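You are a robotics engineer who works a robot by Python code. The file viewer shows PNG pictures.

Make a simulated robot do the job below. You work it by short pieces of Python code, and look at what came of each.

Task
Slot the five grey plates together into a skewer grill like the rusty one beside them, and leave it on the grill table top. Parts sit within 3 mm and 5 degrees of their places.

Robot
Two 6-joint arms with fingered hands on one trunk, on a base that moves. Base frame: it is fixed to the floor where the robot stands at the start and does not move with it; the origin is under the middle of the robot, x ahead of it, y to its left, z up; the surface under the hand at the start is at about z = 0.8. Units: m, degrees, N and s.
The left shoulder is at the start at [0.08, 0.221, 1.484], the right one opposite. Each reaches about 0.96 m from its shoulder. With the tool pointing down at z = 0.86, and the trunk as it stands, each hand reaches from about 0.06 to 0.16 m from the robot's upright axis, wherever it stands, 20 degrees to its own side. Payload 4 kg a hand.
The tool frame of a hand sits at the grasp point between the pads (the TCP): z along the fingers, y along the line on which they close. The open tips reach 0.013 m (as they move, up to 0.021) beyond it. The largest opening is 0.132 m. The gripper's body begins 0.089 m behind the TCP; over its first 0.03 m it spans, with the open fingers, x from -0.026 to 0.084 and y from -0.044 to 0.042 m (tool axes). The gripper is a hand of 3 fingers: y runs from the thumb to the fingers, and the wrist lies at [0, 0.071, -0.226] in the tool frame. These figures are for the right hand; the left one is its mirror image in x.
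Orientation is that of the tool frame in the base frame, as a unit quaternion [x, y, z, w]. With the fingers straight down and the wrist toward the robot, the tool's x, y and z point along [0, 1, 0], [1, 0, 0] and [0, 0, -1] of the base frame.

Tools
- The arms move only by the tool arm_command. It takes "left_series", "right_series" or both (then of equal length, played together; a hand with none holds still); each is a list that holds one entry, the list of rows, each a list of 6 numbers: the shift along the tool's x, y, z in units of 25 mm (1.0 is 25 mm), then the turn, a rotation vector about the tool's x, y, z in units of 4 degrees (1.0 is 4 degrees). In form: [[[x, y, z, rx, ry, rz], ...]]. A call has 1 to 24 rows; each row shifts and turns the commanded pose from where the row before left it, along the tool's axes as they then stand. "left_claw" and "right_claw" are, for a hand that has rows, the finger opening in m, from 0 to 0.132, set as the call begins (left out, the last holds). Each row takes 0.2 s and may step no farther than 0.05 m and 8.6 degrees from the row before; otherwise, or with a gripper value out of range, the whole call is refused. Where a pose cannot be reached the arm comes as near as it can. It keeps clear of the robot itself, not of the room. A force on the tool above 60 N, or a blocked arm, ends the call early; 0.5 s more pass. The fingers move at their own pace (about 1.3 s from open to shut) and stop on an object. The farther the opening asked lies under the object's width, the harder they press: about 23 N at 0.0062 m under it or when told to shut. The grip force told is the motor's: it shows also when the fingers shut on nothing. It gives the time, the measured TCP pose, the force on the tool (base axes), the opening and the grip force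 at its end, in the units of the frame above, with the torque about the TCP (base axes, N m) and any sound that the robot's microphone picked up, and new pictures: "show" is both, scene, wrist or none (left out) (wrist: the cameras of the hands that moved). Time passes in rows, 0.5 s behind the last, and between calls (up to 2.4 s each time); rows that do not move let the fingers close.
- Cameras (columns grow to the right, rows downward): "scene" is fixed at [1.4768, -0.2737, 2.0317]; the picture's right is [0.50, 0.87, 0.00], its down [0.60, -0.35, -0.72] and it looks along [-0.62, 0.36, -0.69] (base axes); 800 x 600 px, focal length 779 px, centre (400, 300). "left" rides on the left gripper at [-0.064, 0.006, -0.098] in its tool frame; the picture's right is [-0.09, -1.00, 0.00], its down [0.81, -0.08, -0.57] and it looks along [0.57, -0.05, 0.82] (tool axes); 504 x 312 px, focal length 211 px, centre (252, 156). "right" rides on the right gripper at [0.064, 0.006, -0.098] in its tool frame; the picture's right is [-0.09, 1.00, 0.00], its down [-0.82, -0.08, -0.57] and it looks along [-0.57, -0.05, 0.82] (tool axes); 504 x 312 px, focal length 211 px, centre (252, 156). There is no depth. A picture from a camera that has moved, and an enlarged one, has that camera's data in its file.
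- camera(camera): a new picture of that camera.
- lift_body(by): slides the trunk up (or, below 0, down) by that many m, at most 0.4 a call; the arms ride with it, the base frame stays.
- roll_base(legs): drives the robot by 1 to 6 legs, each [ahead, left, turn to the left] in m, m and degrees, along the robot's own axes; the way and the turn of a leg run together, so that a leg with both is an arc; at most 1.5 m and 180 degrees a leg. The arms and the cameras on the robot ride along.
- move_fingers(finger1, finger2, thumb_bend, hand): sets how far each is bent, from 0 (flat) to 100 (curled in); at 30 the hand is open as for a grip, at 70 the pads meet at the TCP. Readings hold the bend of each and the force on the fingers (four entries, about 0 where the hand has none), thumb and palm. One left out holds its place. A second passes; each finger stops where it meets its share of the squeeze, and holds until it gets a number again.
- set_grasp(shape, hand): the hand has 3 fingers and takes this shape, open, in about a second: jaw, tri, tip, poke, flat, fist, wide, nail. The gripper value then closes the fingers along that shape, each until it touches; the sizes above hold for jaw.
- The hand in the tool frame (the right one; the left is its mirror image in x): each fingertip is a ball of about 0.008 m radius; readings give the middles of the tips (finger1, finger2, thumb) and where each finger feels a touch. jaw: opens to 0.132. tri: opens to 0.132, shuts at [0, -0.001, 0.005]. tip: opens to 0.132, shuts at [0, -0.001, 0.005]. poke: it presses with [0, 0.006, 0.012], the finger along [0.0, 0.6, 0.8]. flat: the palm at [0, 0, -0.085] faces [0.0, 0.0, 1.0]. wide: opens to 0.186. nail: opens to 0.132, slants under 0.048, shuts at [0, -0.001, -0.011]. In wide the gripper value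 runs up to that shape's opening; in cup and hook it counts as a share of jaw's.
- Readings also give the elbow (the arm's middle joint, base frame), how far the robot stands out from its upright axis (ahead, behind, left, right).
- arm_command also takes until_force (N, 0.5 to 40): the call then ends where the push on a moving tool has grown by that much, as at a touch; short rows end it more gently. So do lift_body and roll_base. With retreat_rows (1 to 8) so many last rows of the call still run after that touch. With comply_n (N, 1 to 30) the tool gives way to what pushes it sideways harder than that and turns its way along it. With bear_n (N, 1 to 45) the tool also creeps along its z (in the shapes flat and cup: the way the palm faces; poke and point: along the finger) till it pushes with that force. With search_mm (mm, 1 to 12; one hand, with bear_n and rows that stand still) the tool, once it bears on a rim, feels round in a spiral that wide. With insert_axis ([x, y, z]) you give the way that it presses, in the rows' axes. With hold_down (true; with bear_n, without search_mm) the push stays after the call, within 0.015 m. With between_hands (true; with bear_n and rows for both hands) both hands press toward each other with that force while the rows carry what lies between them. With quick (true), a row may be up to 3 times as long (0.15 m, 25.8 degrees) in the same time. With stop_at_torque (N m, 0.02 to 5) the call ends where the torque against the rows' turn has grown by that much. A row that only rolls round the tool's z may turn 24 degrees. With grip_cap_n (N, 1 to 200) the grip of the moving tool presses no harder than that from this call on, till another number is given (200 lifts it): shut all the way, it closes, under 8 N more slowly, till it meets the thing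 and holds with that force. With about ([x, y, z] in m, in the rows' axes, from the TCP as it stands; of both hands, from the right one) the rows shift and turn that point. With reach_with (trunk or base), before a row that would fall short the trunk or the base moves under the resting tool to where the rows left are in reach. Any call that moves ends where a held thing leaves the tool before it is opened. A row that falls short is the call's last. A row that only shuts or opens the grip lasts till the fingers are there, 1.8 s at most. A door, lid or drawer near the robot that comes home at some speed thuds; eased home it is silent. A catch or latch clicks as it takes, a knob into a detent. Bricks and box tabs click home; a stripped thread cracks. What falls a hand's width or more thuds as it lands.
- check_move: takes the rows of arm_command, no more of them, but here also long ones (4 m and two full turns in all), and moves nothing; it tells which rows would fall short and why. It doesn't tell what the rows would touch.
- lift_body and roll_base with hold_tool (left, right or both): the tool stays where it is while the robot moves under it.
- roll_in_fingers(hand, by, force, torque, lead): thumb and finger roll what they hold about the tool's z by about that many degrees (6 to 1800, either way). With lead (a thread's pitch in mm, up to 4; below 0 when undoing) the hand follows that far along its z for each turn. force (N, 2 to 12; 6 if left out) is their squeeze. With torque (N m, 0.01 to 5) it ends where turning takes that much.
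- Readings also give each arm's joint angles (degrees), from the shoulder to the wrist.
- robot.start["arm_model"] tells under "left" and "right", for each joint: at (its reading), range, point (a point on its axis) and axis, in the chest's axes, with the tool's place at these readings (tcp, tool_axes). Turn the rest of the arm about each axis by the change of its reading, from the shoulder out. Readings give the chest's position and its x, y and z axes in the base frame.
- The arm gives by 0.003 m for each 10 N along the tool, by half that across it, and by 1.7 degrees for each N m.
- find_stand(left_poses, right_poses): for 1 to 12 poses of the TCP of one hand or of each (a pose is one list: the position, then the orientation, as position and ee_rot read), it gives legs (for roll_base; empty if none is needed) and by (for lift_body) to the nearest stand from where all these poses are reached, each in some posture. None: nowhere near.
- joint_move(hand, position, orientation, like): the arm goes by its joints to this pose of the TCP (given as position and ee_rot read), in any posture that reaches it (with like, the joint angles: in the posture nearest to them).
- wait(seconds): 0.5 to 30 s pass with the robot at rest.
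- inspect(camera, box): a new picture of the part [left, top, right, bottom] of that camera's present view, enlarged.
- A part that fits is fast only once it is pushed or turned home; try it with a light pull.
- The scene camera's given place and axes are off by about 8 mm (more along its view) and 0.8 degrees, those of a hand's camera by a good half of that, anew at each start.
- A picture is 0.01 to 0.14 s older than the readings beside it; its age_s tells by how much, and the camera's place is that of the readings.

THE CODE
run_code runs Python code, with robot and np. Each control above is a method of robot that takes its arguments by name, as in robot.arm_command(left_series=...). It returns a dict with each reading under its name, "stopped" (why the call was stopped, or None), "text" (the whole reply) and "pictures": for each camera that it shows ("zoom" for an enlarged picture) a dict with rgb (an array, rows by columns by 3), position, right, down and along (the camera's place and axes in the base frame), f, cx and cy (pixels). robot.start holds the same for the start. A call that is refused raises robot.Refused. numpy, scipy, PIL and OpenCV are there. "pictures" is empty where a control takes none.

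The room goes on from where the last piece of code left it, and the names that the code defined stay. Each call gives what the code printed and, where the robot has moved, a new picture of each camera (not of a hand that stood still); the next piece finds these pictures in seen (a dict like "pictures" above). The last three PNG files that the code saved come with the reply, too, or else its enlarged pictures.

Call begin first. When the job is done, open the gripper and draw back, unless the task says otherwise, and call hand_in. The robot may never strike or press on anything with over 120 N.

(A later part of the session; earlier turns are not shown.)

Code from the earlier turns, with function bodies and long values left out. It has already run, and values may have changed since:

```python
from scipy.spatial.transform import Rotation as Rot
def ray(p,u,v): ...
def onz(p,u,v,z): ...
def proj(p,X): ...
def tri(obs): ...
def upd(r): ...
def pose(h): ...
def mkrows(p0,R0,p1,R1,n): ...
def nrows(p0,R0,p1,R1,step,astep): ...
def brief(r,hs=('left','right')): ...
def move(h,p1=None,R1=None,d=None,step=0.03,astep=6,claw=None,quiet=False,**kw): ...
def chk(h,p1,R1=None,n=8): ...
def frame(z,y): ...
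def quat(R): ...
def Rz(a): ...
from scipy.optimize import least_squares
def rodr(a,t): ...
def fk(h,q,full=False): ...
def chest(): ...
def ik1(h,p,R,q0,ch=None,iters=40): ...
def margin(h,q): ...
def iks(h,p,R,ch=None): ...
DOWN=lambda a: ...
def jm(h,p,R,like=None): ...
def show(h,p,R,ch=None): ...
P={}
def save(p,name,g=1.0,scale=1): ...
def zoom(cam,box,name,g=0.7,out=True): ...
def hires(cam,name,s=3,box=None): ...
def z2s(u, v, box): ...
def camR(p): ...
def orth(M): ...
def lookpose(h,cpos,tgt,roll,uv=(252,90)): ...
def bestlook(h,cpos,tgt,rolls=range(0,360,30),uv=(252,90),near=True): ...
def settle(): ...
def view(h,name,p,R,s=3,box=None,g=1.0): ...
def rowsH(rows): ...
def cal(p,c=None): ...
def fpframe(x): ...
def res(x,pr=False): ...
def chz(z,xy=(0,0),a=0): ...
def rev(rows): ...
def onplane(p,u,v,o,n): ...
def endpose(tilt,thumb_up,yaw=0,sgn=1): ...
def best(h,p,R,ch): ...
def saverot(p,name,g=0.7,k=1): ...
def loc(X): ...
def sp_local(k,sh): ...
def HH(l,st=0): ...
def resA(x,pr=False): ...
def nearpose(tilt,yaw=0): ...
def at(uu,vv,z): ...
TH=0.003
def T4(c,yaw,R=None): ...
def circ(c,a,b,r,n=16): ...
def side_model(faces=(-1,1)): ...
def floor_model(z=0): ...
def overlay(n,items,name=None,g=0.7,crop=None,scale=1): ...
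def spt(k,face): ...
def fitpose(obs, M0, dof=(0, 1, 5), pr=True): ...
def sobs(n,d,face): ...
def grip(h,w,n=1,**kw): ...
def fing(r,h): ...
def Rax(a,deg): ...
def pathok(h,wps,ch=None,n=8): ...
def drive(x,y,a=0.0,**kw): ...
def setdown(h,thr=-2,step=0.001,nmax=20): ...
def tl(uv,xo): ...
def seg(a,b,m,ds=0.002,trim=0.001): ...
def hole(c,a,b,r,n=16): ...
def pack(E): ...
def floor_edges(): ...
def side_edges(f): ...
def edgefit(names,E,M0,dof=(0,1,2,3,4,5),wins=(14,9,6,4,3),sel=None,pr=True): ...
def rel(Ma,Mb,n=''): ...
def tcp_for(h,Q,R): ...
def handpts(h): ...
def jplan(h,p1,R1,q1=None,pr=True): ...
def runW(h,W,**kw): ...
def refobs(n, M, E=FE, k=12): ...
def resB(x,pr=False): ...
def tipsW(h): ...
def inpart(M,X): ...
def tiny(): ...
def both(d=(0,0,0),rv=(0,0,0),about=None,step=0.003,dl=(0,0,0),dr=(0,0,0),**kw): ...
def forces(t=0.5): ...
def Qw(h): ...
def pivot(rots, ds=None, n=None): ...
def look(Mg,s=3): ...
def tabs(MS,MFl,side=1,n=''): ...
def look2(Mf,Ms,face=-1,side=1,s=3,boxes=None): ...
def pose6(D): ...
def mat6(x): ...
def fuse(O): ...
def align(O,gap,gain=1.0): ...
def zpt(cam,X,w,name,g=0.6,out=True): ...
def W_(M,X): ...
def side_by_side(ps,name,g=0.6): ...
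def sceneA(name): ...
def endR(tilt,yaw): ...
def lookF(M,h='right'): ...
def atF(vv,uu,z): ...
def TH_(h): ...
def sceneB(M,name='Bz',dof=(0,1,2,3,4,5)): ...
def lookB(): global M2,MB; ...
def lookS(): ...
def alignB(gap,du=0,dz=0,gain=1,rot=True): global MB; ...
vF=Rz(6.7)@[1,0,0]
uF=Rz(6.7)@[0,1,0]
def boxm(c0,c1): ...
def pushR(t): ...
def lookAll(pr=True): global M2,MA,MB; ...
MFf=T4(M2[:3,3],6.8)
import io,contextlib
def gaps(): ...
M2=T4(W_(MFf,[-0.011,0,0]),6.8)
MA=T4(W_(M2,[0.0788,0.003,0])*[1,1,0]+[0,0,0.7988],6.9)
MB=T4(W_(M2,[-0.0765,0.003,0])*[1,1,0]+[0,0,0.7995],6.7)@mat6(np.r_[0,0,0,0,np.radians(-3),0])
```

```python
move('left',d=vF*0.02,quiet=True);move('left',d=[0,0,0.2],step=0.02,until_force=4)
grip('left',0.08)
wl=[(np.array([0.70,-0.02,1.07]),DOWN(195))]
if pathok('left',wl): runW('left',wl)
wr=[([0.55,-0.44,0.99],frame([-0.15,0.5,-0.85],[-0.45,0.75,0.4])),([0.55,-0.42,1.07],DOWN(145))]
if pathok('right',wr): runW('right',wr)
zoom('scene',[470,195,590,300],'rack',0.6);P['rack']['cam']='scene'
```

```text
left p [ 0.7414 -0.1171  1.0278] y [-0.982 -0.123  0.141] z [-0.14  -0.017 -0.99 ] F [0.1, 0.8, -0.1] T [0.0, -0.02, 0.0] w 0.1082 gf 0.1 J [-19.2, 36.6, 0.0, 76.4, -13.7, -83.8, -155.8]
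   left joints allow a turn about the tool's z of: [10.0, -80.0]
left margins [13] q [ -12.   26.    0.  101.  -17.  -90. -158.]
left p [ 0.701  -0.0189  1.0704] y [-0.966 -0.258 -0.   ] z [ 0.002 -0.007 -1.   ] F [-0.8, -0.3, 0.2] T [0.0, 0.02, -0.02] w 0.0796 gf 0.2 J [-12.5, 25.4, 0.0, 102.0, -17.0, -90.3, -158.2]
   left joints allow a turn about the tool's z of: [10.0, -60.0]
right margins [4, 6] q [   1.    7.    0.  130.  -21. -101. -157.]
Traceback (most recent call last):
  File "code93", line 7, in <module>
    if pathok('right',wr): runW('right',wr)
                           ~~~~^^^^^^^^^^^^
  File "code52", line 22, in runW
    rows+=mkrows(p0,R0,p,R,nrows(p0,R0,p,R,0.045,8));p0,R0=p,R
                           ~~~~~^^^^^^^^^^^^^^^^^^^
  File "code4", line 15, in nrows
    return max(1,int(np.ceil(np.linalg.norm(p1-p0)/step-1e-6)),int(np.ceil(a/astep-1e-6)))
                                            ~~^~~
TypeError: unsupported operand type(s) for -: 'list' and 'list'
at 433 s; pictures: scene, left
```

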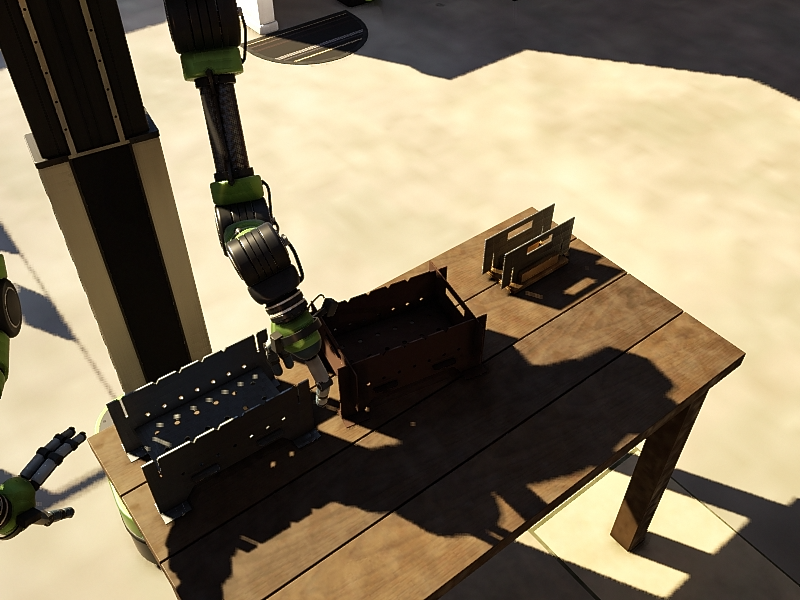

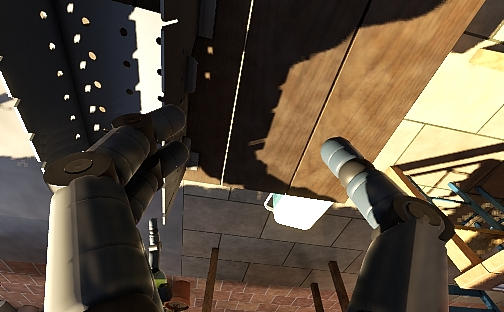

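```python
wr=[(np.array(p),R) for p,R in wr];runW('right',wr)
zoom('scene',[464,195,597,295],'rack',0.6);P['rack']['cam']='scene'
```

```text
right p [ 0.5502 -0.4198  1.07  ] y [-0.819  0.573  0.002] z [-0.001  0.002 -1.   ] F [0.5, 0.5, 0.3] T [-0.01, 0.0, 0.01] w 0.1321 gf 0.1 J [1.5, 6.1, 0.0, 130.8, -21.1, -101.1, -157.4]
   right joints allow a turn about the tool's z of: [30.0, -10.0]
at 435 s; pictures: scene, right, rack.png
```

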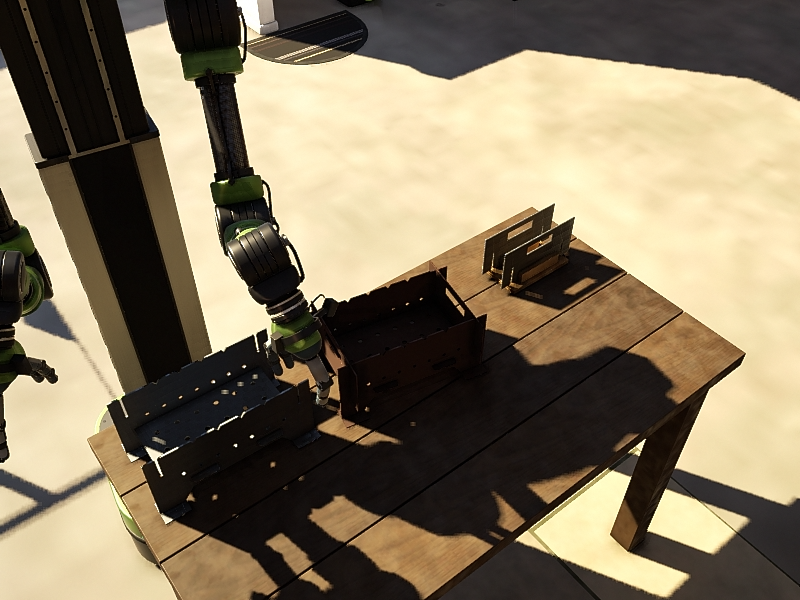

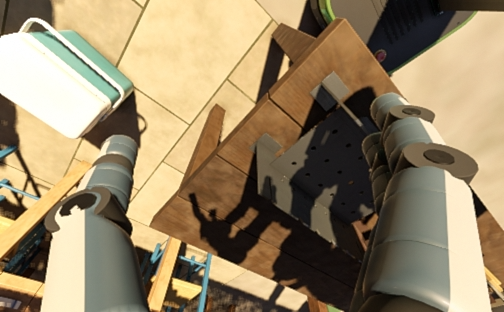

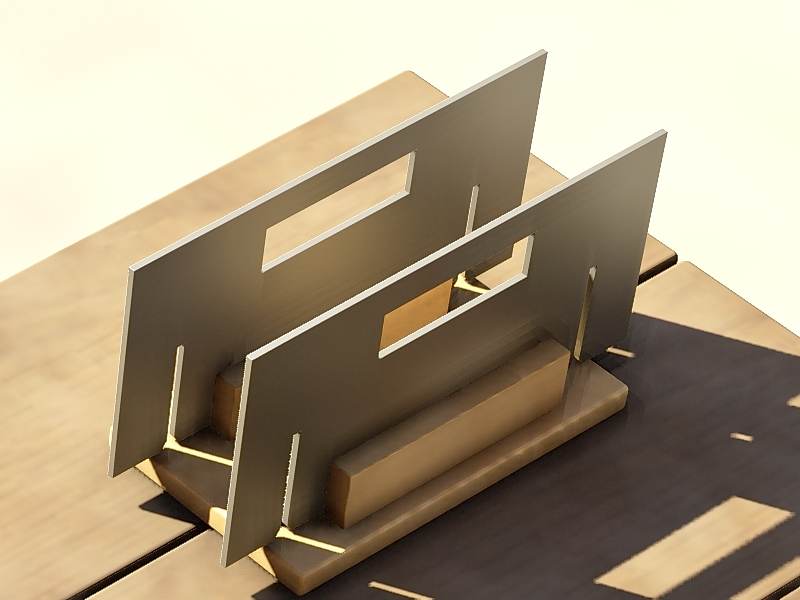

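```python
c=cal('rack')
for uv in [(132,269),(547,52),(251,361),(667,132)]: print(onz(c,*uv,0.92))
drive(0.0,0.36)
EC=np.array([0.44,0.68,0.87])
for cp in ([0.60,0.66,1.12],[0.55,0.55,1.12],[0.30,0.64,1.12]):
    print(cp);bestlook('left',cp,EC,uv=(252,80),rolls=range(0,360,30))
```

```text
[0.4117 0.5436 0.92  ]
[0.3822 0.7585 0.92  ]
[0.4762 0.5519 0.92  ]
[0.4452 0.7673 0.92  ]
[-0.0001, 0.3558, 0.3] None
[0.6, 0.66, 1.12]
120 [0.567 0.652 1.009] z [-0.72  0.16 -0.67] y [-0.41 -0.89  0.22] [  -3.   43.    0.   50.  -47. -111. -145.] 3
150 [0.557 0.638 1.015] z [-0.65  0.27 -0.71] y [-0.72 -0.54  0.45] [  -5.   34.    0.   72.  -35. -107. -170.] 1
[0.55, 0.55, 1.12]
150 [0.528 0.574 1.009] z [-0.49  0.58 -0.65] y [-0.8  -0.6   0.07] [ -20.   26.    0.   77.  -59. -105. -160.] 9
[0.3, 0.64, 1.12]
90 [0.384 0.654 1.042] z [ 0.24  0.13 -0.96] y [-0.01 -0.99 -0.14] [  -6.  -11.    0.  139.  -53. -109. -108.] 6
120 [0.381 0.637 1.037] z [ 0.26  0.26 -0.93] y [-0.45 -0.82 -0.35] [ -16.  -19.    0.  140.  -56.  -92. -120.] 6
150 [0.37  0.624 1.029] z [ 0.33  0.36 -0.87] y [-0.77 -0.43 -0.47] [ -23.  -29.    0.  142.  -57.  -72. -132.] 5
180 [0.355 0.62  1.02 ] z [ 0.45  0.4  -0.8 ] y [-0.89  0.07 -0.46] [ -21.  -41.    0.  143.  -50.  -48. -152.] 3
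at 438 s; pictures: scene, right, left
```

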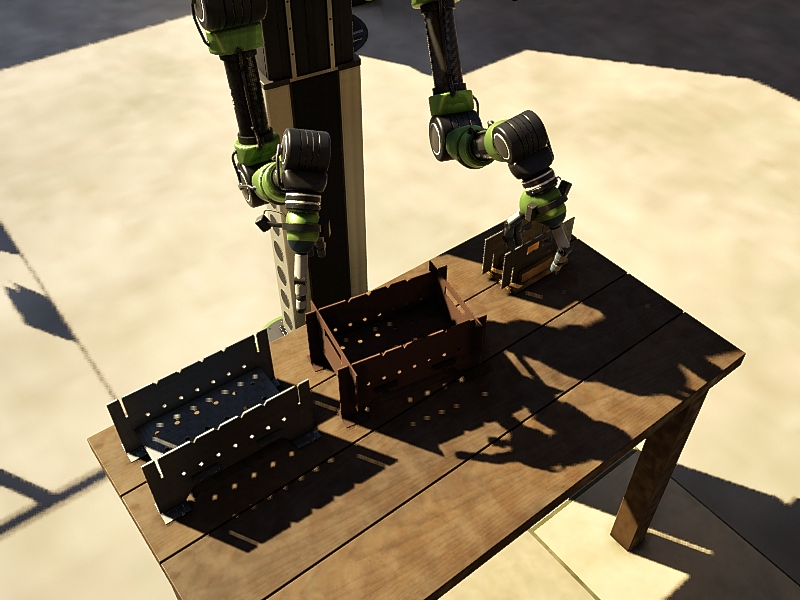

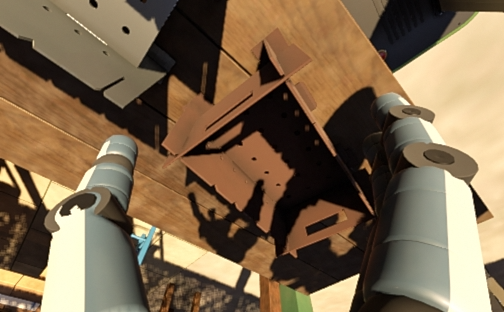

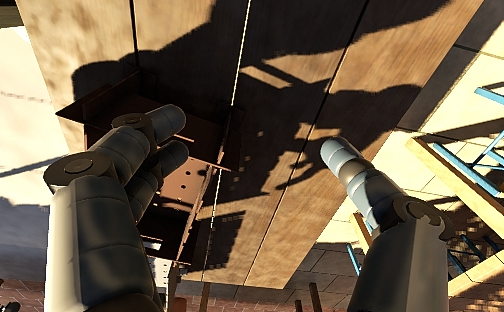

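```python
EC=np.array([0.455,0.66,0.87])
p,R=lookpose('left',np.array([0.57,0.56,1.12]),EC,140,uv=(252,80))
if pathok('left',[(p,R)]):
    move('left',p,R,step=0.04,astep=8);settle();q=hires('left','e1',6,[168,0,336,208]);save(q,'e1',0.7)
```

```text
left margins [7] q [ -17.   32.    0.   68.  -57. -108. -152.]
left p [0.5467 0.5736 1.0045] y [-0.694 -0.718  0.061] z [-0.554  0.477 -0.683] F [0.1, -0.5, 0.7] T [0.03, 0.03, -0.01] w 0.0796 gf 0.0 J [-17.2, 30.6, 0.0, 70.2, -57.4, -108.5, -152.1]
   left joints allow a turn about the tool's z of: [20.0, -20.0]
at 441 s; pictures: scene, right, left, e1.png
```

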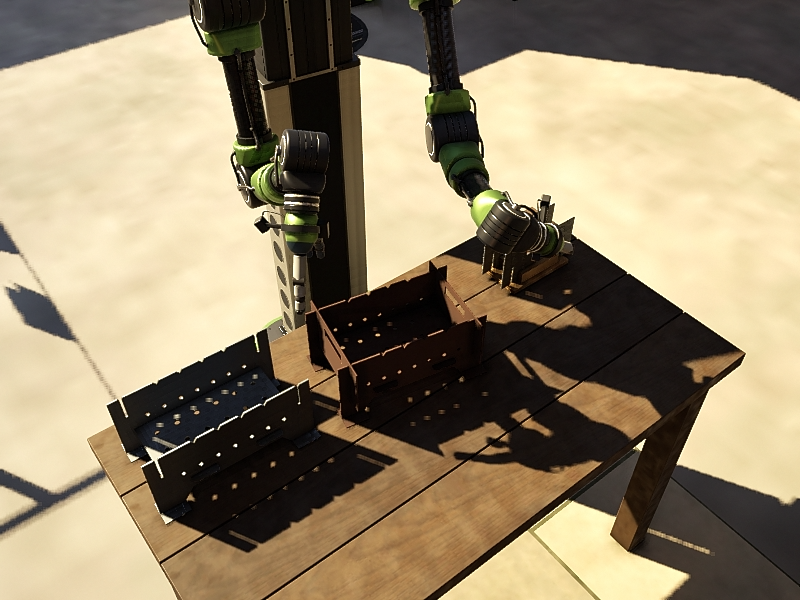

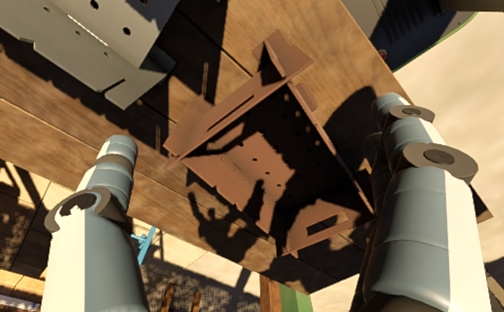

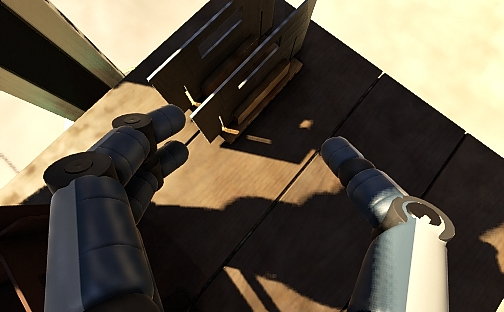

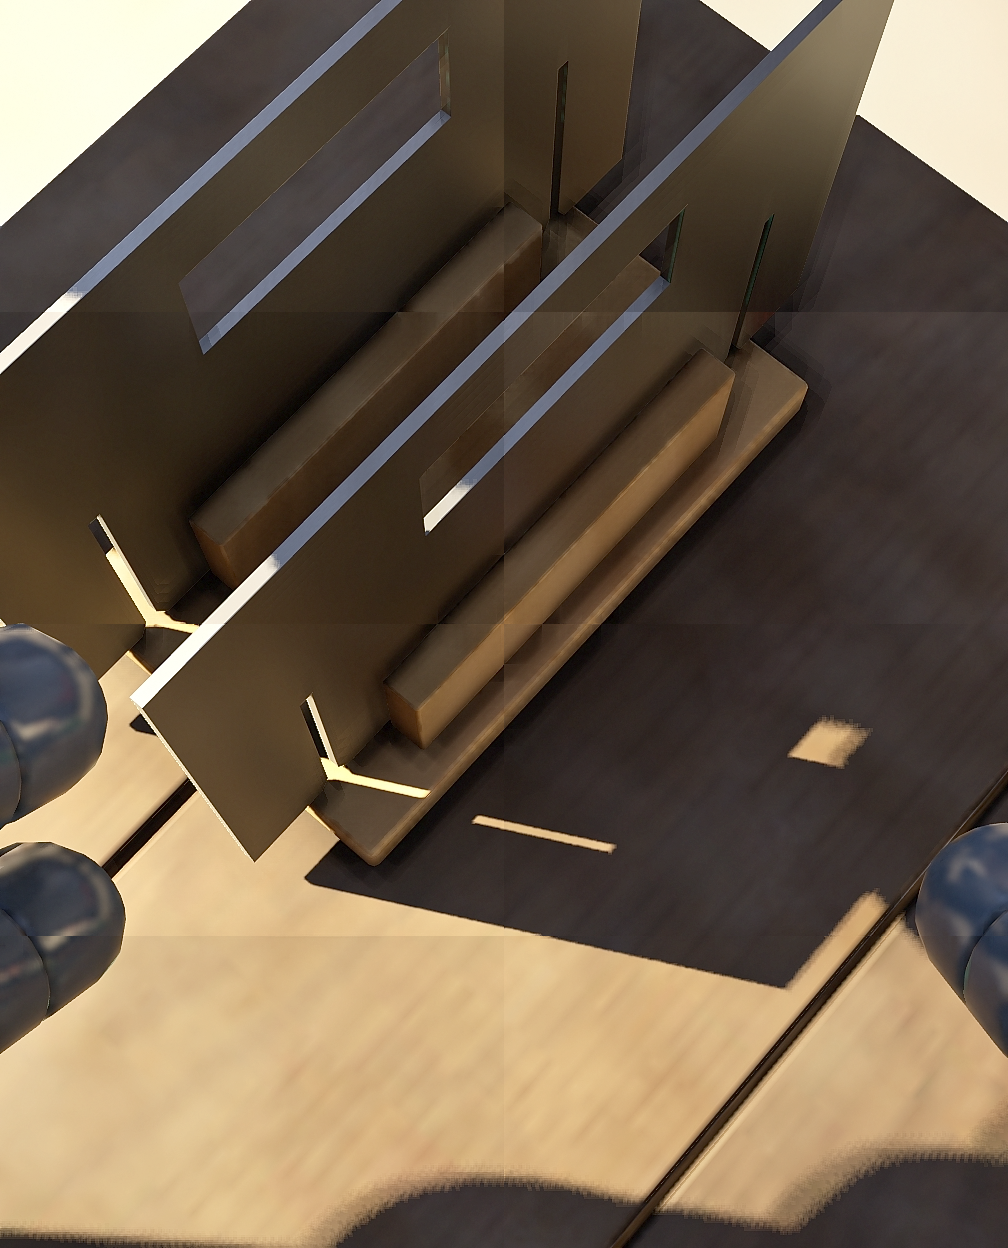

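```python
o_=bestlook('left',[0.60,0.74,1.10],EC,uv=(252,95),rolls=range(60,200,10))
if o_:
    ro,p,R,q=max(o_,key=lambda t:margin('left',t[3]))
    if pathok('left',[(p,R)]):
        move('left',p,R,step=0.04,astep=8);settle();q=hires('left','e2',6,[168,0,336,208]);save(q,'e2',0.7)
```

```text
100 [0.567 0.7   0.997] z [-0.76 -0.19 -0.62] y [-0.13 -0.89  0.43] [   8.   56.    0.   24.  -32. -107. -136.] 8
110 [0.566 0.695 0.999] z [-0.75 -0.14 -0.64] y [-0.28 -0.82  0.5 ] [   8.   48.    0.   41.  -30. -109. -147.] 6
120 [0.564 0.691 1.001] z [-0.74 -0.09 -0.67] y [-0.41 -0.72  0.55] [   7.   44.    0.   51.  -27. -109. -155.] 6
130 [0.562 0.688 1.004] z [-0.71 -0.05 -0.7 ] y [-0.54 -0.61  0.59] [   7.   40.    0.   60.  -23. -108. -164.] 6
140 [0.559 0.685 1.007] z [-0.68 -0.01 -0.73] y [-0.64 -0.47  0.61] [   7.   37.    0.   67.  -19. -108. -171.] 0
left margins [2] q [   8.   56.    0.   24.  -32. -107. -136.]
left p [0.5668 0.7017 0.9975] y [-0.13  -0.889  0.439] z [-0.765 -0.192 -0.615] F [-0.7, 0.4, 0.1] T [0.02, -0.03, -0.01] w 0.0796 gf 0.1 J [8.5, 52.8, 0.0, 30.9, -32.0, -110.0, -137.9]
   left joints allow a turn about the tool's z of: [40.0, -10.0]
at 443 s; pictures: scene, left, e2.png
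```

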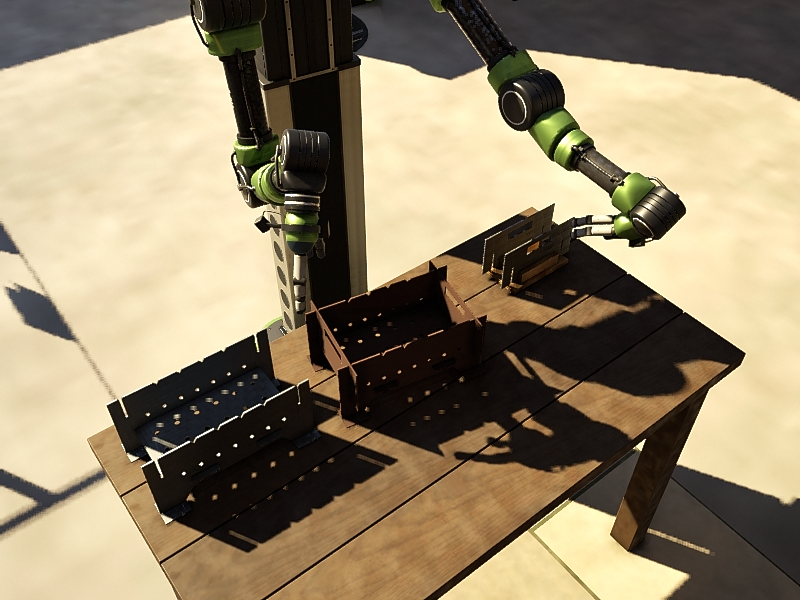

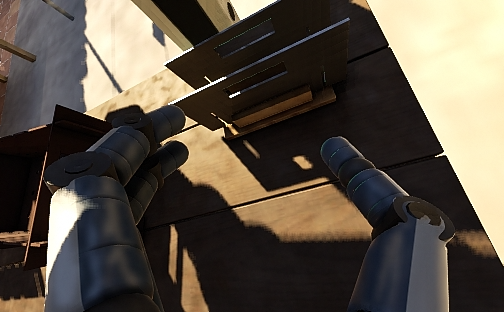

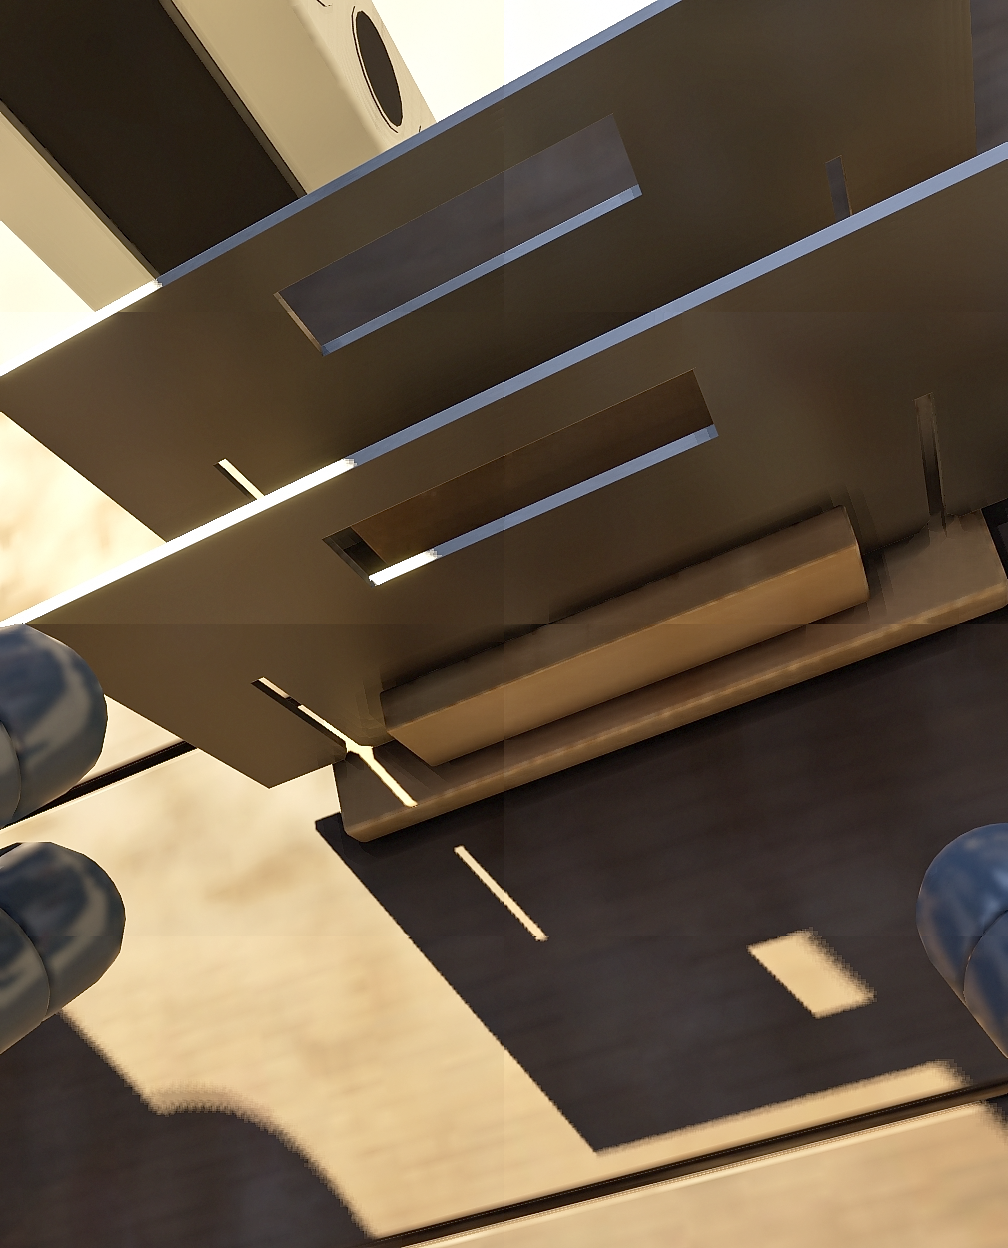

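```python
OE={('e1',0):{'ht-':(419,478),'hb-':(426,535),'ht+':(688,204),'hb+':(669,281),'so-':(301,704),'si-':(311,694),'si+':(767,220),'so+':(774,212),'tc-':(140,707),'bc-':(255,862)},
('e1',1):{'ht-':(179,283),'hb-':(204,354),'ht+':(448,29),'hb+':(450,117),'so-':(89,524),'si-':(100,515),'si+':(559,68),'so+':(568,61),'bc+':(623,160)},
('e2',0):{'ht-':(323,539),'hb-':(375,586),'ht+':(694,369),'hb+':(718,435),'so-':(251,683),'si-':(264,677),'si+':(915,399),'so+':(933,392),'bc-':(271,788)},
('e2',1):{'ht-':(274,293),'hb-':(327,355),'ht+':(614,113),'hb+':(641,194),'so-':(213,465),'si-':(225,459),'si+':(826,163),'so+':(842,155)},
('rack',0):{'tc-':(251,361),'tc+':(667,132),'bc-':(226,567),'bc+':(626,337),'hb-':(380,358),'ht+':(534,233),'hb+':(528,276)},
('rack',1):{'tc-':(132,269),'tc+':(547,52),'bc-':(113,477),'hb-':(262,273),'ht+':(416,151),'hb+':(410,193)}}
def ept(k,sh):
    L,H,hw,hb,ht,si,so,sz=sh;s,z=dict(ht=(hw,ht),hb=(hw,hb),si=(si,sz),so=(so,sz),tc=(L,H),bc=(L,0))[k[:2]];return np.array([TH/2,s*(1 if k[2]=='+' else -1),z])
def eM(x,i): y=x[8+6*i:14+6*i];return T4(y[:3],0,Rot.from_euler('ZYX',y[3:]).as_matrix())
def resE(x,pr=False):
    out=[]
    for (n,i),ob in OE.items():
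        p=cal(n);off={'rack':x[20:23],'e2':x[23:26]}.get(n,0)
        e=np.array([proj(p,W_(eM(x,i),ept(k,x[:8]))+off)-uv for k,uv in ob.items()]);out+=list(e.ravel())
        if pr: print(n,i,e.mean(0).round(1),e.std(0).round(1))
    return np.r_[out,x[20:23]/0.006,x[23:26]/0.0005]
xe=least_squares(resE,np.r_[0.108,0.105,0.04,0.07,0.093,0.077,0.081,0.052,0.46,0.66,0.81,0.14,0,0,0.397,0.651,0.81,0.14,0,0,np.zeros(6)],x_scale=0.01).x
resE(xe,True);print(xe[:8]*1000,xe[20:]);ESH=xe[:8];ME=[eM(xe,0),eM(xe,1)]
for i in (0,1): print(ME[i][:3,3],np.degrees(xe[11+6*i:14+6*i]))
```

```text
e1 0 [0.1 0.4] [1.2 0.9]
e1 1 [-0.1 -0.5] [0.6 0.6]
e2 0 [-0.  -0.3] [1.1 0.8]
e2 1 [-0.   0.2] [1.3 1. ]
rack 0 [-0.  -0.7] [1.1 1.4]
rack 1 [0.  0.7] [1.3 1.6]
[109.8539 105.1618  39.8444  68.1403  89.9749  78.1446  81.4897  52.6476] [ 0.0017  0.0007 -0.0073  0.      0.0002  0.0004]
[0.4464 0.6692 0.8109] [ 8.411  -0.0078  0.1847]
[0.3835 0.6595 0.8109] [ 8.4393 -0.1497 -0.0158]
at 443 s; pictures: none, as the robot has not moved
```

```python
def end_model(faces=(-1,1)):
    L,H,hw,hb,ht,si,so,sz=ESH;pl=[]
    for f in faces:
        X=f*TH/2
        for sg in(1,-1):
            pl.append([(X,sg*a,b) for a,b in [(0,H),(L,H),(L,0),(so+.003,0),(so,.004),(so,sz),(si,sz),(si,.004),(si-.003,0),(0,0)]])
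            pl.append([(X,sg*a,b) for a,b in [(0,hb),(hw,hb),(hw,ht),(0,ht)]])
    return [np.array(p,float) for p in pl]
def end_edges(f):
    L,H,hw,hb,ht,si,so,sz=ESH;X=f*TH/2;E=[]
    for s in(1,-1):
        E+=seg((X,0,H),(X,s*L,H),(0,0,-1),0.004)+seg((X,s*L,0),(X,s*L,H),(0,-s,0),0.004)+seg((X,s*(so+.004),0),(X,s*L,0),(0,0,1),0.003)+seg((X,0,0),(X,s*(si-.004),0),(0,0,1),0.004)
        E+=seg((X,0,hb),(X,s*hw,hb),(0,0,-1),0.003)+seg((X,0,ht),(X,s*hw,ht),(0,0,1),0.003)+seg((X,s*hw,hb),(X,s*hw,ht),(0,s,0),0.002)
        E+=seg((X,s*si,.005),(X,s*si,sz),(0,-s,0),0.003)+seg((X,s*so,.005),(X,s*so,sz),(0,s,0),0.003)
    return pack(E)
EE={-1:end_edges(-1),1:end_edges(1)}
show('left',[0.42,1.0,1.10],DOWN(-95))
WL=jplan('left',np.array([0.42,1.0,1.10]),DOWN(-95))
gE=[W_(M,[0,0,0.102]) for M in ME];print(gE)
pathok('right',[(np.array([0.5,0.35,1.07]),DOWN(170)),(gE[0]+[0,0,0.1],DOWN(188.4)),(gE[0],DOWN(188.4)),(gE[1],DOWN(188.4)),(gE[1]+[0,0,0.17],DOWN(188.4))])
```

```text
left [0.42 1.   1.1 ] [([46, 27, 0, 104, -24, -98, -152], 17), ([46, 27, 0, 104, 156, 98, 28], 8)]
q1 [  46.   27.    0.  104.  -24.  -98. -152.] 20
   [0.57  0.719 0.997] lowest [0.57  0.77  0.965]
   [0.571 0.754 0.998] lowest [0.573 0.805 0.966]
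   [0.569 0.788 1.002] lowest [0.572 0.84  0.97 ]
   [0.562 0.823 1.008] lowest [0.567 0.875 0.978]
   [0.551 0.857 1.017] lowest [0.557 0.91  0.988]
   [0.536 0.889 1.027] lowest [0.543 0.943 1.001]
   [0.517 0.919 1.04 ] lowest [0.524 0.975 1.016]
   [0.494 0.947 1.055] lowest [0.501 1.004 1.035]
   [0.467 0.971 1.072] lowest [0.473 1.029 1.055]
   [0.436 0.991 1.09 ] lowest [0.442 1.051 1.078]
   [0.42 1.   1.1 ] lowest [0.416 0.95  1.09 ]
[array([0.4464, 0.6689, 0.9129]), array([0.3833, 0.6595, 0.9129])]
right margins [13, 16, 34, 39, 18] q [ -65.   36.    0.   86.  -33.  -96. -134.]
at 443 s; pictures: none, as the robot has not moved
```

```python
runW('left',WL)
runW('right',[(np.array([0.5,0.35,1.07]),DOWN(170)),(gE[0]+[0,0,0.12],DOWN(188.4))])
grip('right',0.04);move('right',gE[0]+[0,0,0.045],DOWN(188.4),step=0.02);settle()
hires('right','g2',3,[84,0,420,312]);overlay('g2',[(end_model(),ME[0]),(end_model(),ME[1])],g=0.7)
```

```text
left p [0.4189 0.9979 1.1   ] y [-0.094 -0.996 -0.004] z [ 0.     0.004 -1.   ] F [-0.4, -0.1, -0.6] T [0.01, -0.02, 0.02] w 0.0796 gf 0.2 J [45.8, 26.7, 0.0, 105.8, -23.8, -98.2, -152.2]
   left joints allow a turn about the tool's z of: [20.0, -40.0]
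right p [0.4474 0.671  1.0297] y [-0.989 -0.148  0.   ] z [ 0.    -0.003 -1.   ] F [0.4, -0.2, -0.1] T [0.0, 0.02, 0.04] w 0.1321 gf 0.1 J [-60.1, 38.7, 0.0, 71.7, -30.7, -84.0, -132.0]
   right joints allow a turn about the tool's z of: [80.0, -40.0]
right p [0.4454 0.6649 0.959 ] y [-0.989 -0.147  0.   ] z [ 0.    -0.003 -1.   ] F [0.7, -0.6, 0.0] T [-0.03, -0.03, 0.0] w 0.0394 gf 0.1 J [-60.0, 35.5, 0.0, 65.3, -31.5, -75.7, -127.1]
   right joints allow a turn about the tool's z of: [70.0, -40.0]
at 456 s; pictures: scene, right, left, g2_ov.png
```

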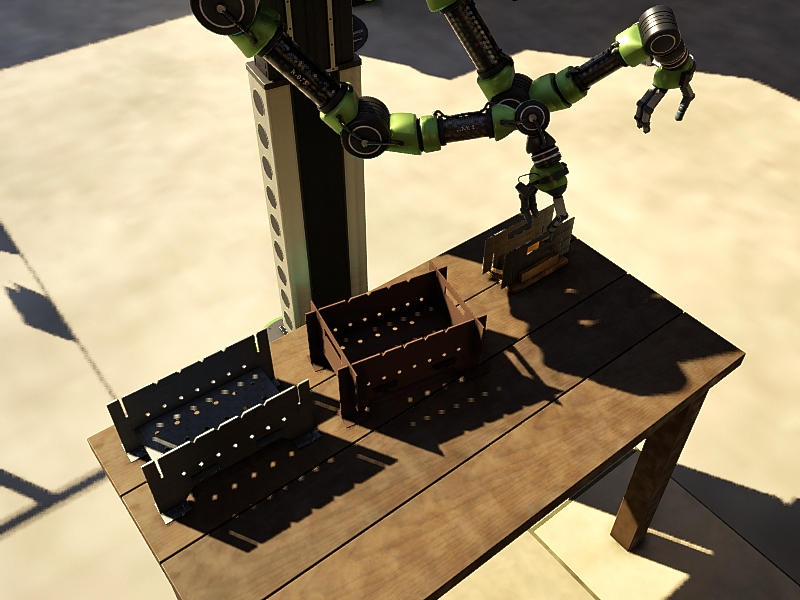

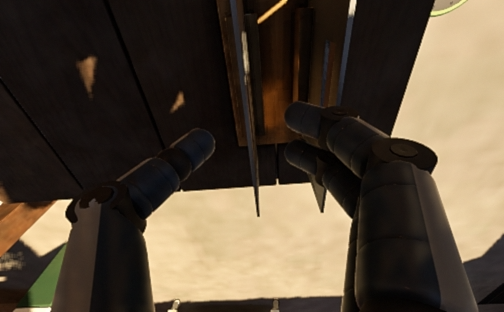

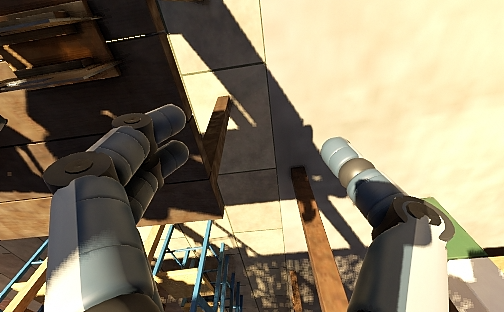

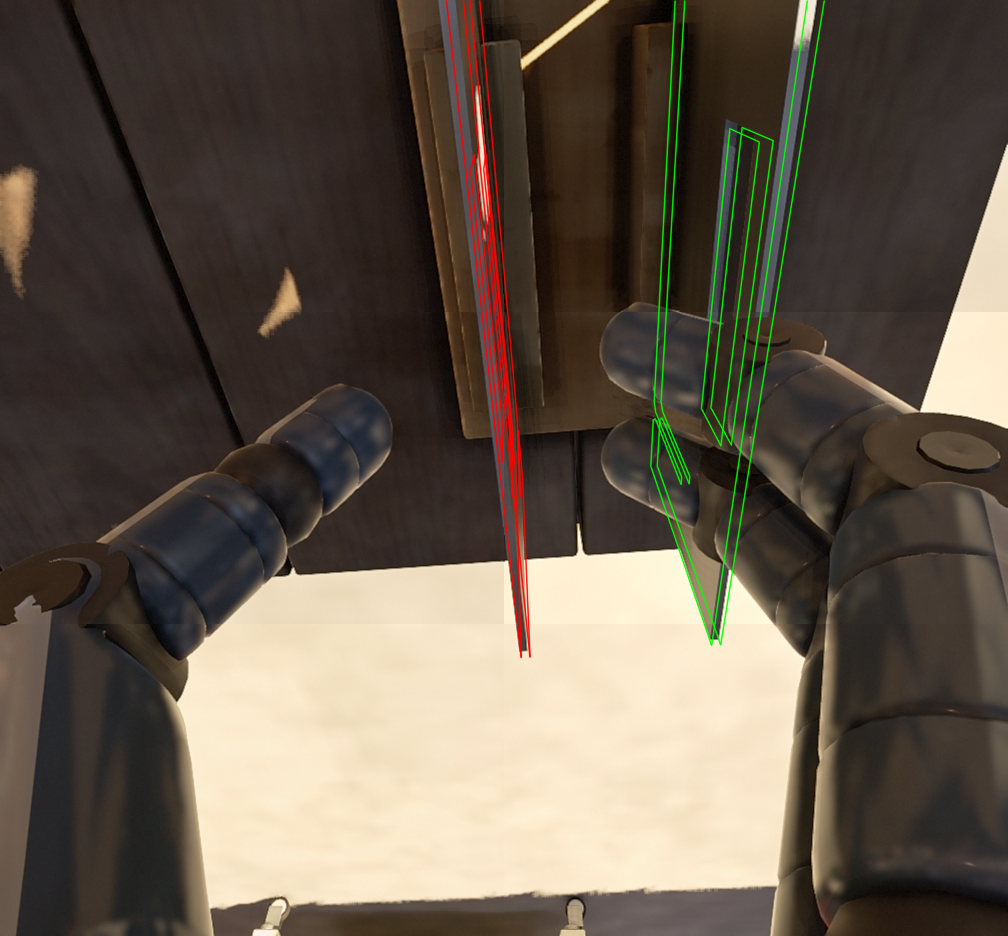

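```python
ob=[('g2',[0,ESH[0],ESH[1]],(714,639)),('g2',ept('hb-',ESH),(727,121)),('g2',ept('ht-',ESH),(757,134))][:2]
D01=np.linalg.inv(ME[1])@ME[0]
ob.append(('g2',W_(D01,[0,ESH[0],ESH[1]]),(523,651)))
Mx=fitpose(ob,ME[1],(0,1,2));offE=Mx[:3,3]-ME[1][:3,3];print(offE)
```

```text
g2 [0. 0.] [0.3 0.1]
pos [0.3843 0.658  0.8096] zyx [ 8.44 -0.15 -0.02]
[ 0.0008 -0.0015 -0.0013]
at 456 s; pictures: none, as the robot has not moved
```

```python
def pickE(i,off):
    g=gE[i]+off;R=DOWN(188.4)
    move('right',g+[0,0,0.015],R,step=0.01,quiet=True);move('right',g,R,step=0.005)
    grip('right',0.015);r=grip('right',0.0);r=settle();fing(r,'right')
    Mi=ME[i].copy();Mi[:3,3]+=off;G=np.linalg.inv(TH_('right'))@Mi;print('plate in tool',G[:3,3])
    r=move('right',d=[0,0,0.012],step=0.003,until_force=14,quiet=True);r=settle();fing(r,'right')
    if not r['stopped'] and -8<r['right_mean force'][2]<-3:
        r=move('right',d=[0,0,0.04],step=0.006,quiet=True);r=settle();fing(r,'right')
    return G
GE=pickE(0,offE)
```

```text
right p [0.4454 0.6678 0.91  ] y [-0.989 -0.148  0.003] z [-0.005  0.012 -1.   ] F [-0.1, -0.4, 0.1] T [-0.05, -0.01, 0.01] w 0.0394 gf 0.1 J [-59.8, 35.7, 0.0, 57.1, -32.5, -68.4, -122.4]
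   right joints allow a turn about the tool's z of: [50.0, -40.0]
  tips [[0.0112, 0.0057, 0.0043], [-0.0116, 0.0064, 0.0047], [0.0002, -0.0079, 0.0032]] bend [71.0, 71.0, 74.0] ff [9.4, 10.3, 0.0, 0.0, 19.5, 0.0] mean [0.05, -0.14, -1.94]
plate in tool [ 0.0001 -0.0026  0.1005]
  tips [[0.0112, 0.0057, 0.0043], [-0.0116, 0.0064, 0.0047], [0.0002, -0.0079, 0.0032]] bend [71.0, 71.0, 74.0] ff [9.5, 10.2, 0.1, 0.1, 19.7, 0.1] mean [-0.17, 0.26, -4.64]
  tips [[0.0112, 0.0057, 0.0043], [-0.0116, 0.0064, 0.0047], [0.0002, -0.0079, 0.0032]] bend [71.0, 71.0, 74.0] ff [9.8, 10.3, 0.0, 0.0, 19.9, 0.0] mean [0.64, 0.09, -4.81]
at 467 s; pictures: scene, right
```

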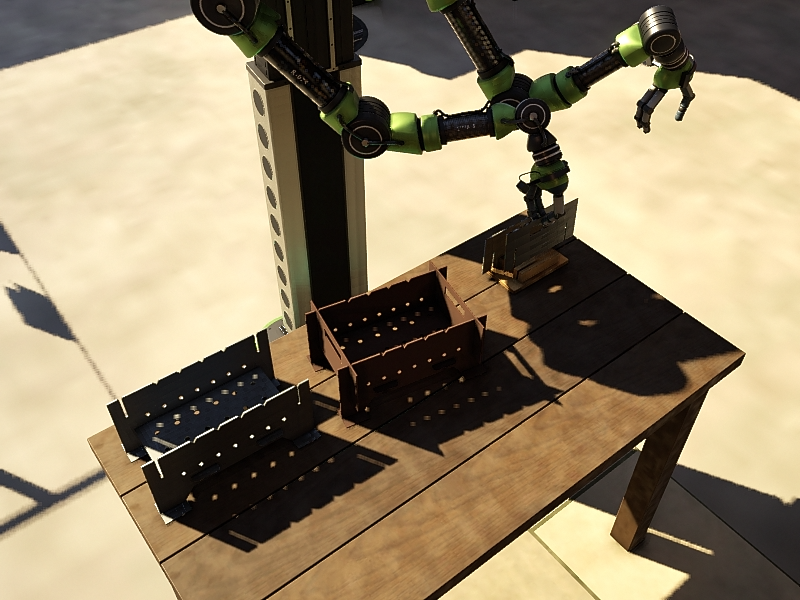

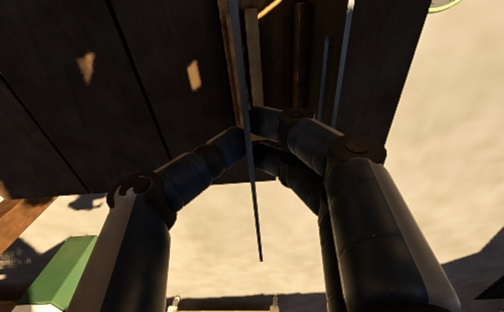

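```python
MG=T4((MA[:3,3]+MB[:3,3])/2,7.0);print(MG[:3,3])
RO=Rax(Rz(7)@[1,0,0],-25)@DOWN(187);print(RO[:,2])
for su,by in ((-1,0.0),(-1,-0.06),(1,0.26),(1,0.2)):
  for z in (1.44,1.52):
    ch=chz(z,(0.02,by))
    print(su,by,z,[ (b[1] if b else None) for b in [best('right',W_(MG,[0,su*0.1354,zz]),DOWN(97),ch) for zz in (0.29,0.145)]+[best('left',W_(MG,[0,su*0.1354+0.22,0.25]),RO,ch)]])
```

```text
[ 0.5436 -0.1412  0.7992]
[ 0.0515 -0.4195 -0.9063]
-1 0.0 1.44 [None, 12, 30]
-1 0.0 1.52 [4, 22, 36]
-1 -0.06 1.44 [None, 7, 26]
-1 -0.06 1.52 [0, 17, 28]
1 0.26 1.44 [None, 10, 24]
1 0.26 1.52 [2, 20, 33]
1 0.2 1.44 [None, 5, 20]
1 0.2 1.52 [None, 15, 28]
at 467 s; pictures: none, as the robot has not moved
```

```python
r=upd(robot.lift_body(by=0.12));brief(r);print(r['chest position'])
wr=[(np.array([0.48,0.62,1.11]),DOWN(188)),(np.array([0.52,0.25,1.11]),DOWN(150)),(W_(MG,[0,0.1354,0.30]),DOWN(97))]
pathok('right',wr+[(W_(MG,[0,0.1354,0.145]),DOWN(97))])
pO=W_(MG,[0,0.1354+0.22,0.25])
wl=[(np.array([0.55,0.7,1.15]),DOWN(-125)),(np.array([0.52,0.4,1.12]),DOWN(-160)),(pO,RO)]
pathok('left',wl)
```

```text
left p [0.4194 0.9971 1.2185] y [-0.094 -0.996 -0.004] z [-0.002  0.004 -1.   ] F [0.7, -0.1, 0.2] T [0.01, -0.02, -0.01] w 0.0796 gf 0.1 J [45.6, 26.4, 0.0, 106.2, -24.1, -98.3, -152.2]
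right p [0.4455 0.6667 1.0831] y [-0.989 -0.147  0.004] z [-0.005  0.01  -1.   ] F [0.3, -0.1, -4.3] T [0.01, 0.0, 0.02] w 0.0015 gf 23.1 J [-59.8, 35.6, 0.0, 65.9, -30.9, -76.0, -127.3]
[0.0015, 0.3624, 1.5611]
right margins [35, 22, 14, 17] q [  10.   10.    0.   81.  -39.  -80. -104.]
left margins [16, 20, 26] q [ -40.   11.    0.   95.  -16.  -62. -122.]
at 469 s; pictures: scene, right, left
```

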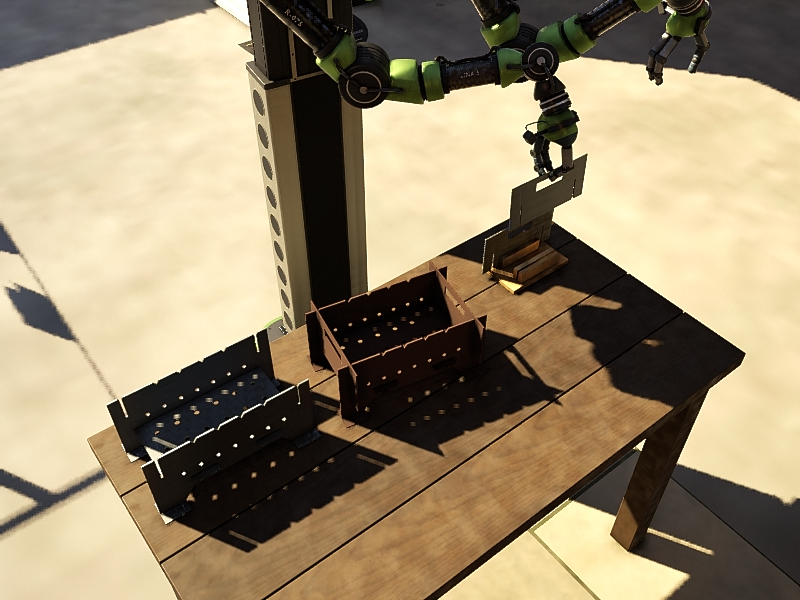

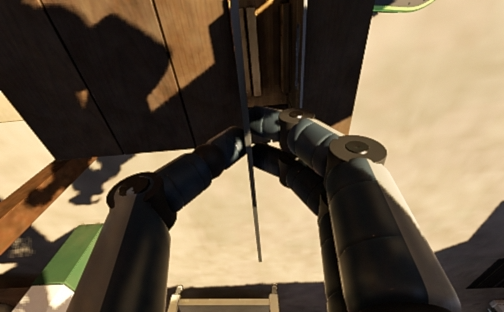

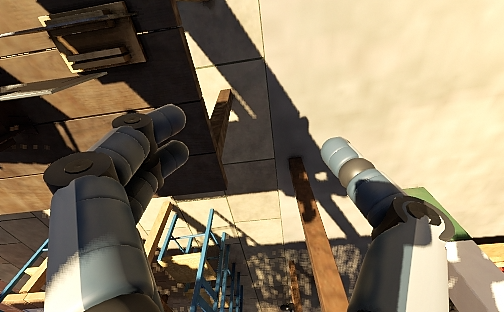

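```python
for p,R in wr: r=move('right',p,R,step=0.02,astep=3,quiet=True)
brief(r,['right'])
grip('left',0.132);runW('left',wl)
move('right',W_(MG,[0,0.1354,0.275]),DOWN(97),step=0.005);settle()
def lookE(box=[168,0,336,312],s=6,pr=True,first=False):
    global MA,MB,MEc,M2
    hires('left','g1',s,box);w=(30,20,12) if first else (14,9)
    face=1 if (cal('g1')['position']-MEc[:3,3])@MEc[:3,0]>0 else -1
    MEc=edgefit('g1',EE[face],MEc,(0,1,2),wins=(40,30,20,12) if first else (20,12),pr=False);MEc=edgefit('g1',EE[face],MEc,wins=(14,9,6,4,3),pr=pr)
    return face
MEc=TH_('right')@GE
hires('left','g1',3,[84,0,420,312]);overlay('g1',[(end_model(),MEc),(side_model((1,)),MB),(side_model((-1,)),MA),(floor_model(),M2)],g=0.6)
```

```text
right p [ 0.5276 -0.0079  1.0994] y [-0.12   0.993  0.002] z [-0.004  0.002 -1.   ] F [1.0, -0.8, -4.3] T [0.01, -0.01, -0.05] w 0.0016 gf 23.1 J [10.3, 13.0, 0.0, 104.2, -38.5, -100.7, -120.0]
   right joints allow a turn about the tool's z of: [20.0, -50.0]
left p [0.507  0.2105 1.0492] y [-0.992 -0.126 -0.003] z [ 0.055 -0.416 -0.908] F [0.3, 0.5, 0.4] T [0.0, -0.02, 0.0] w 0.132 gf 0.1 J [-39.6, 10.4, 0.0, 95.2, -16.2, -62.1, -122.4]
   left joints allow a turn about the tool's z of: [30.0, -90.0]
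right p [ 0.5293 -0.0054  1.0743] y [-0.122  0.993  0.002] z [ 0.002  0.002 -1.   ] F [0.2, -0.5, -5.0] T [-0.01, 0.01, 0.0] w 0.0016 gf 22.7 J [9.8, 11.7, 0.0, 101.2, -38.3, -97.4, -116.8]
   right joints allow a turn about the tool's z of: [30.0, -50.0]
at 489 s; pictures: scene, right, left, g1_ov.png
```

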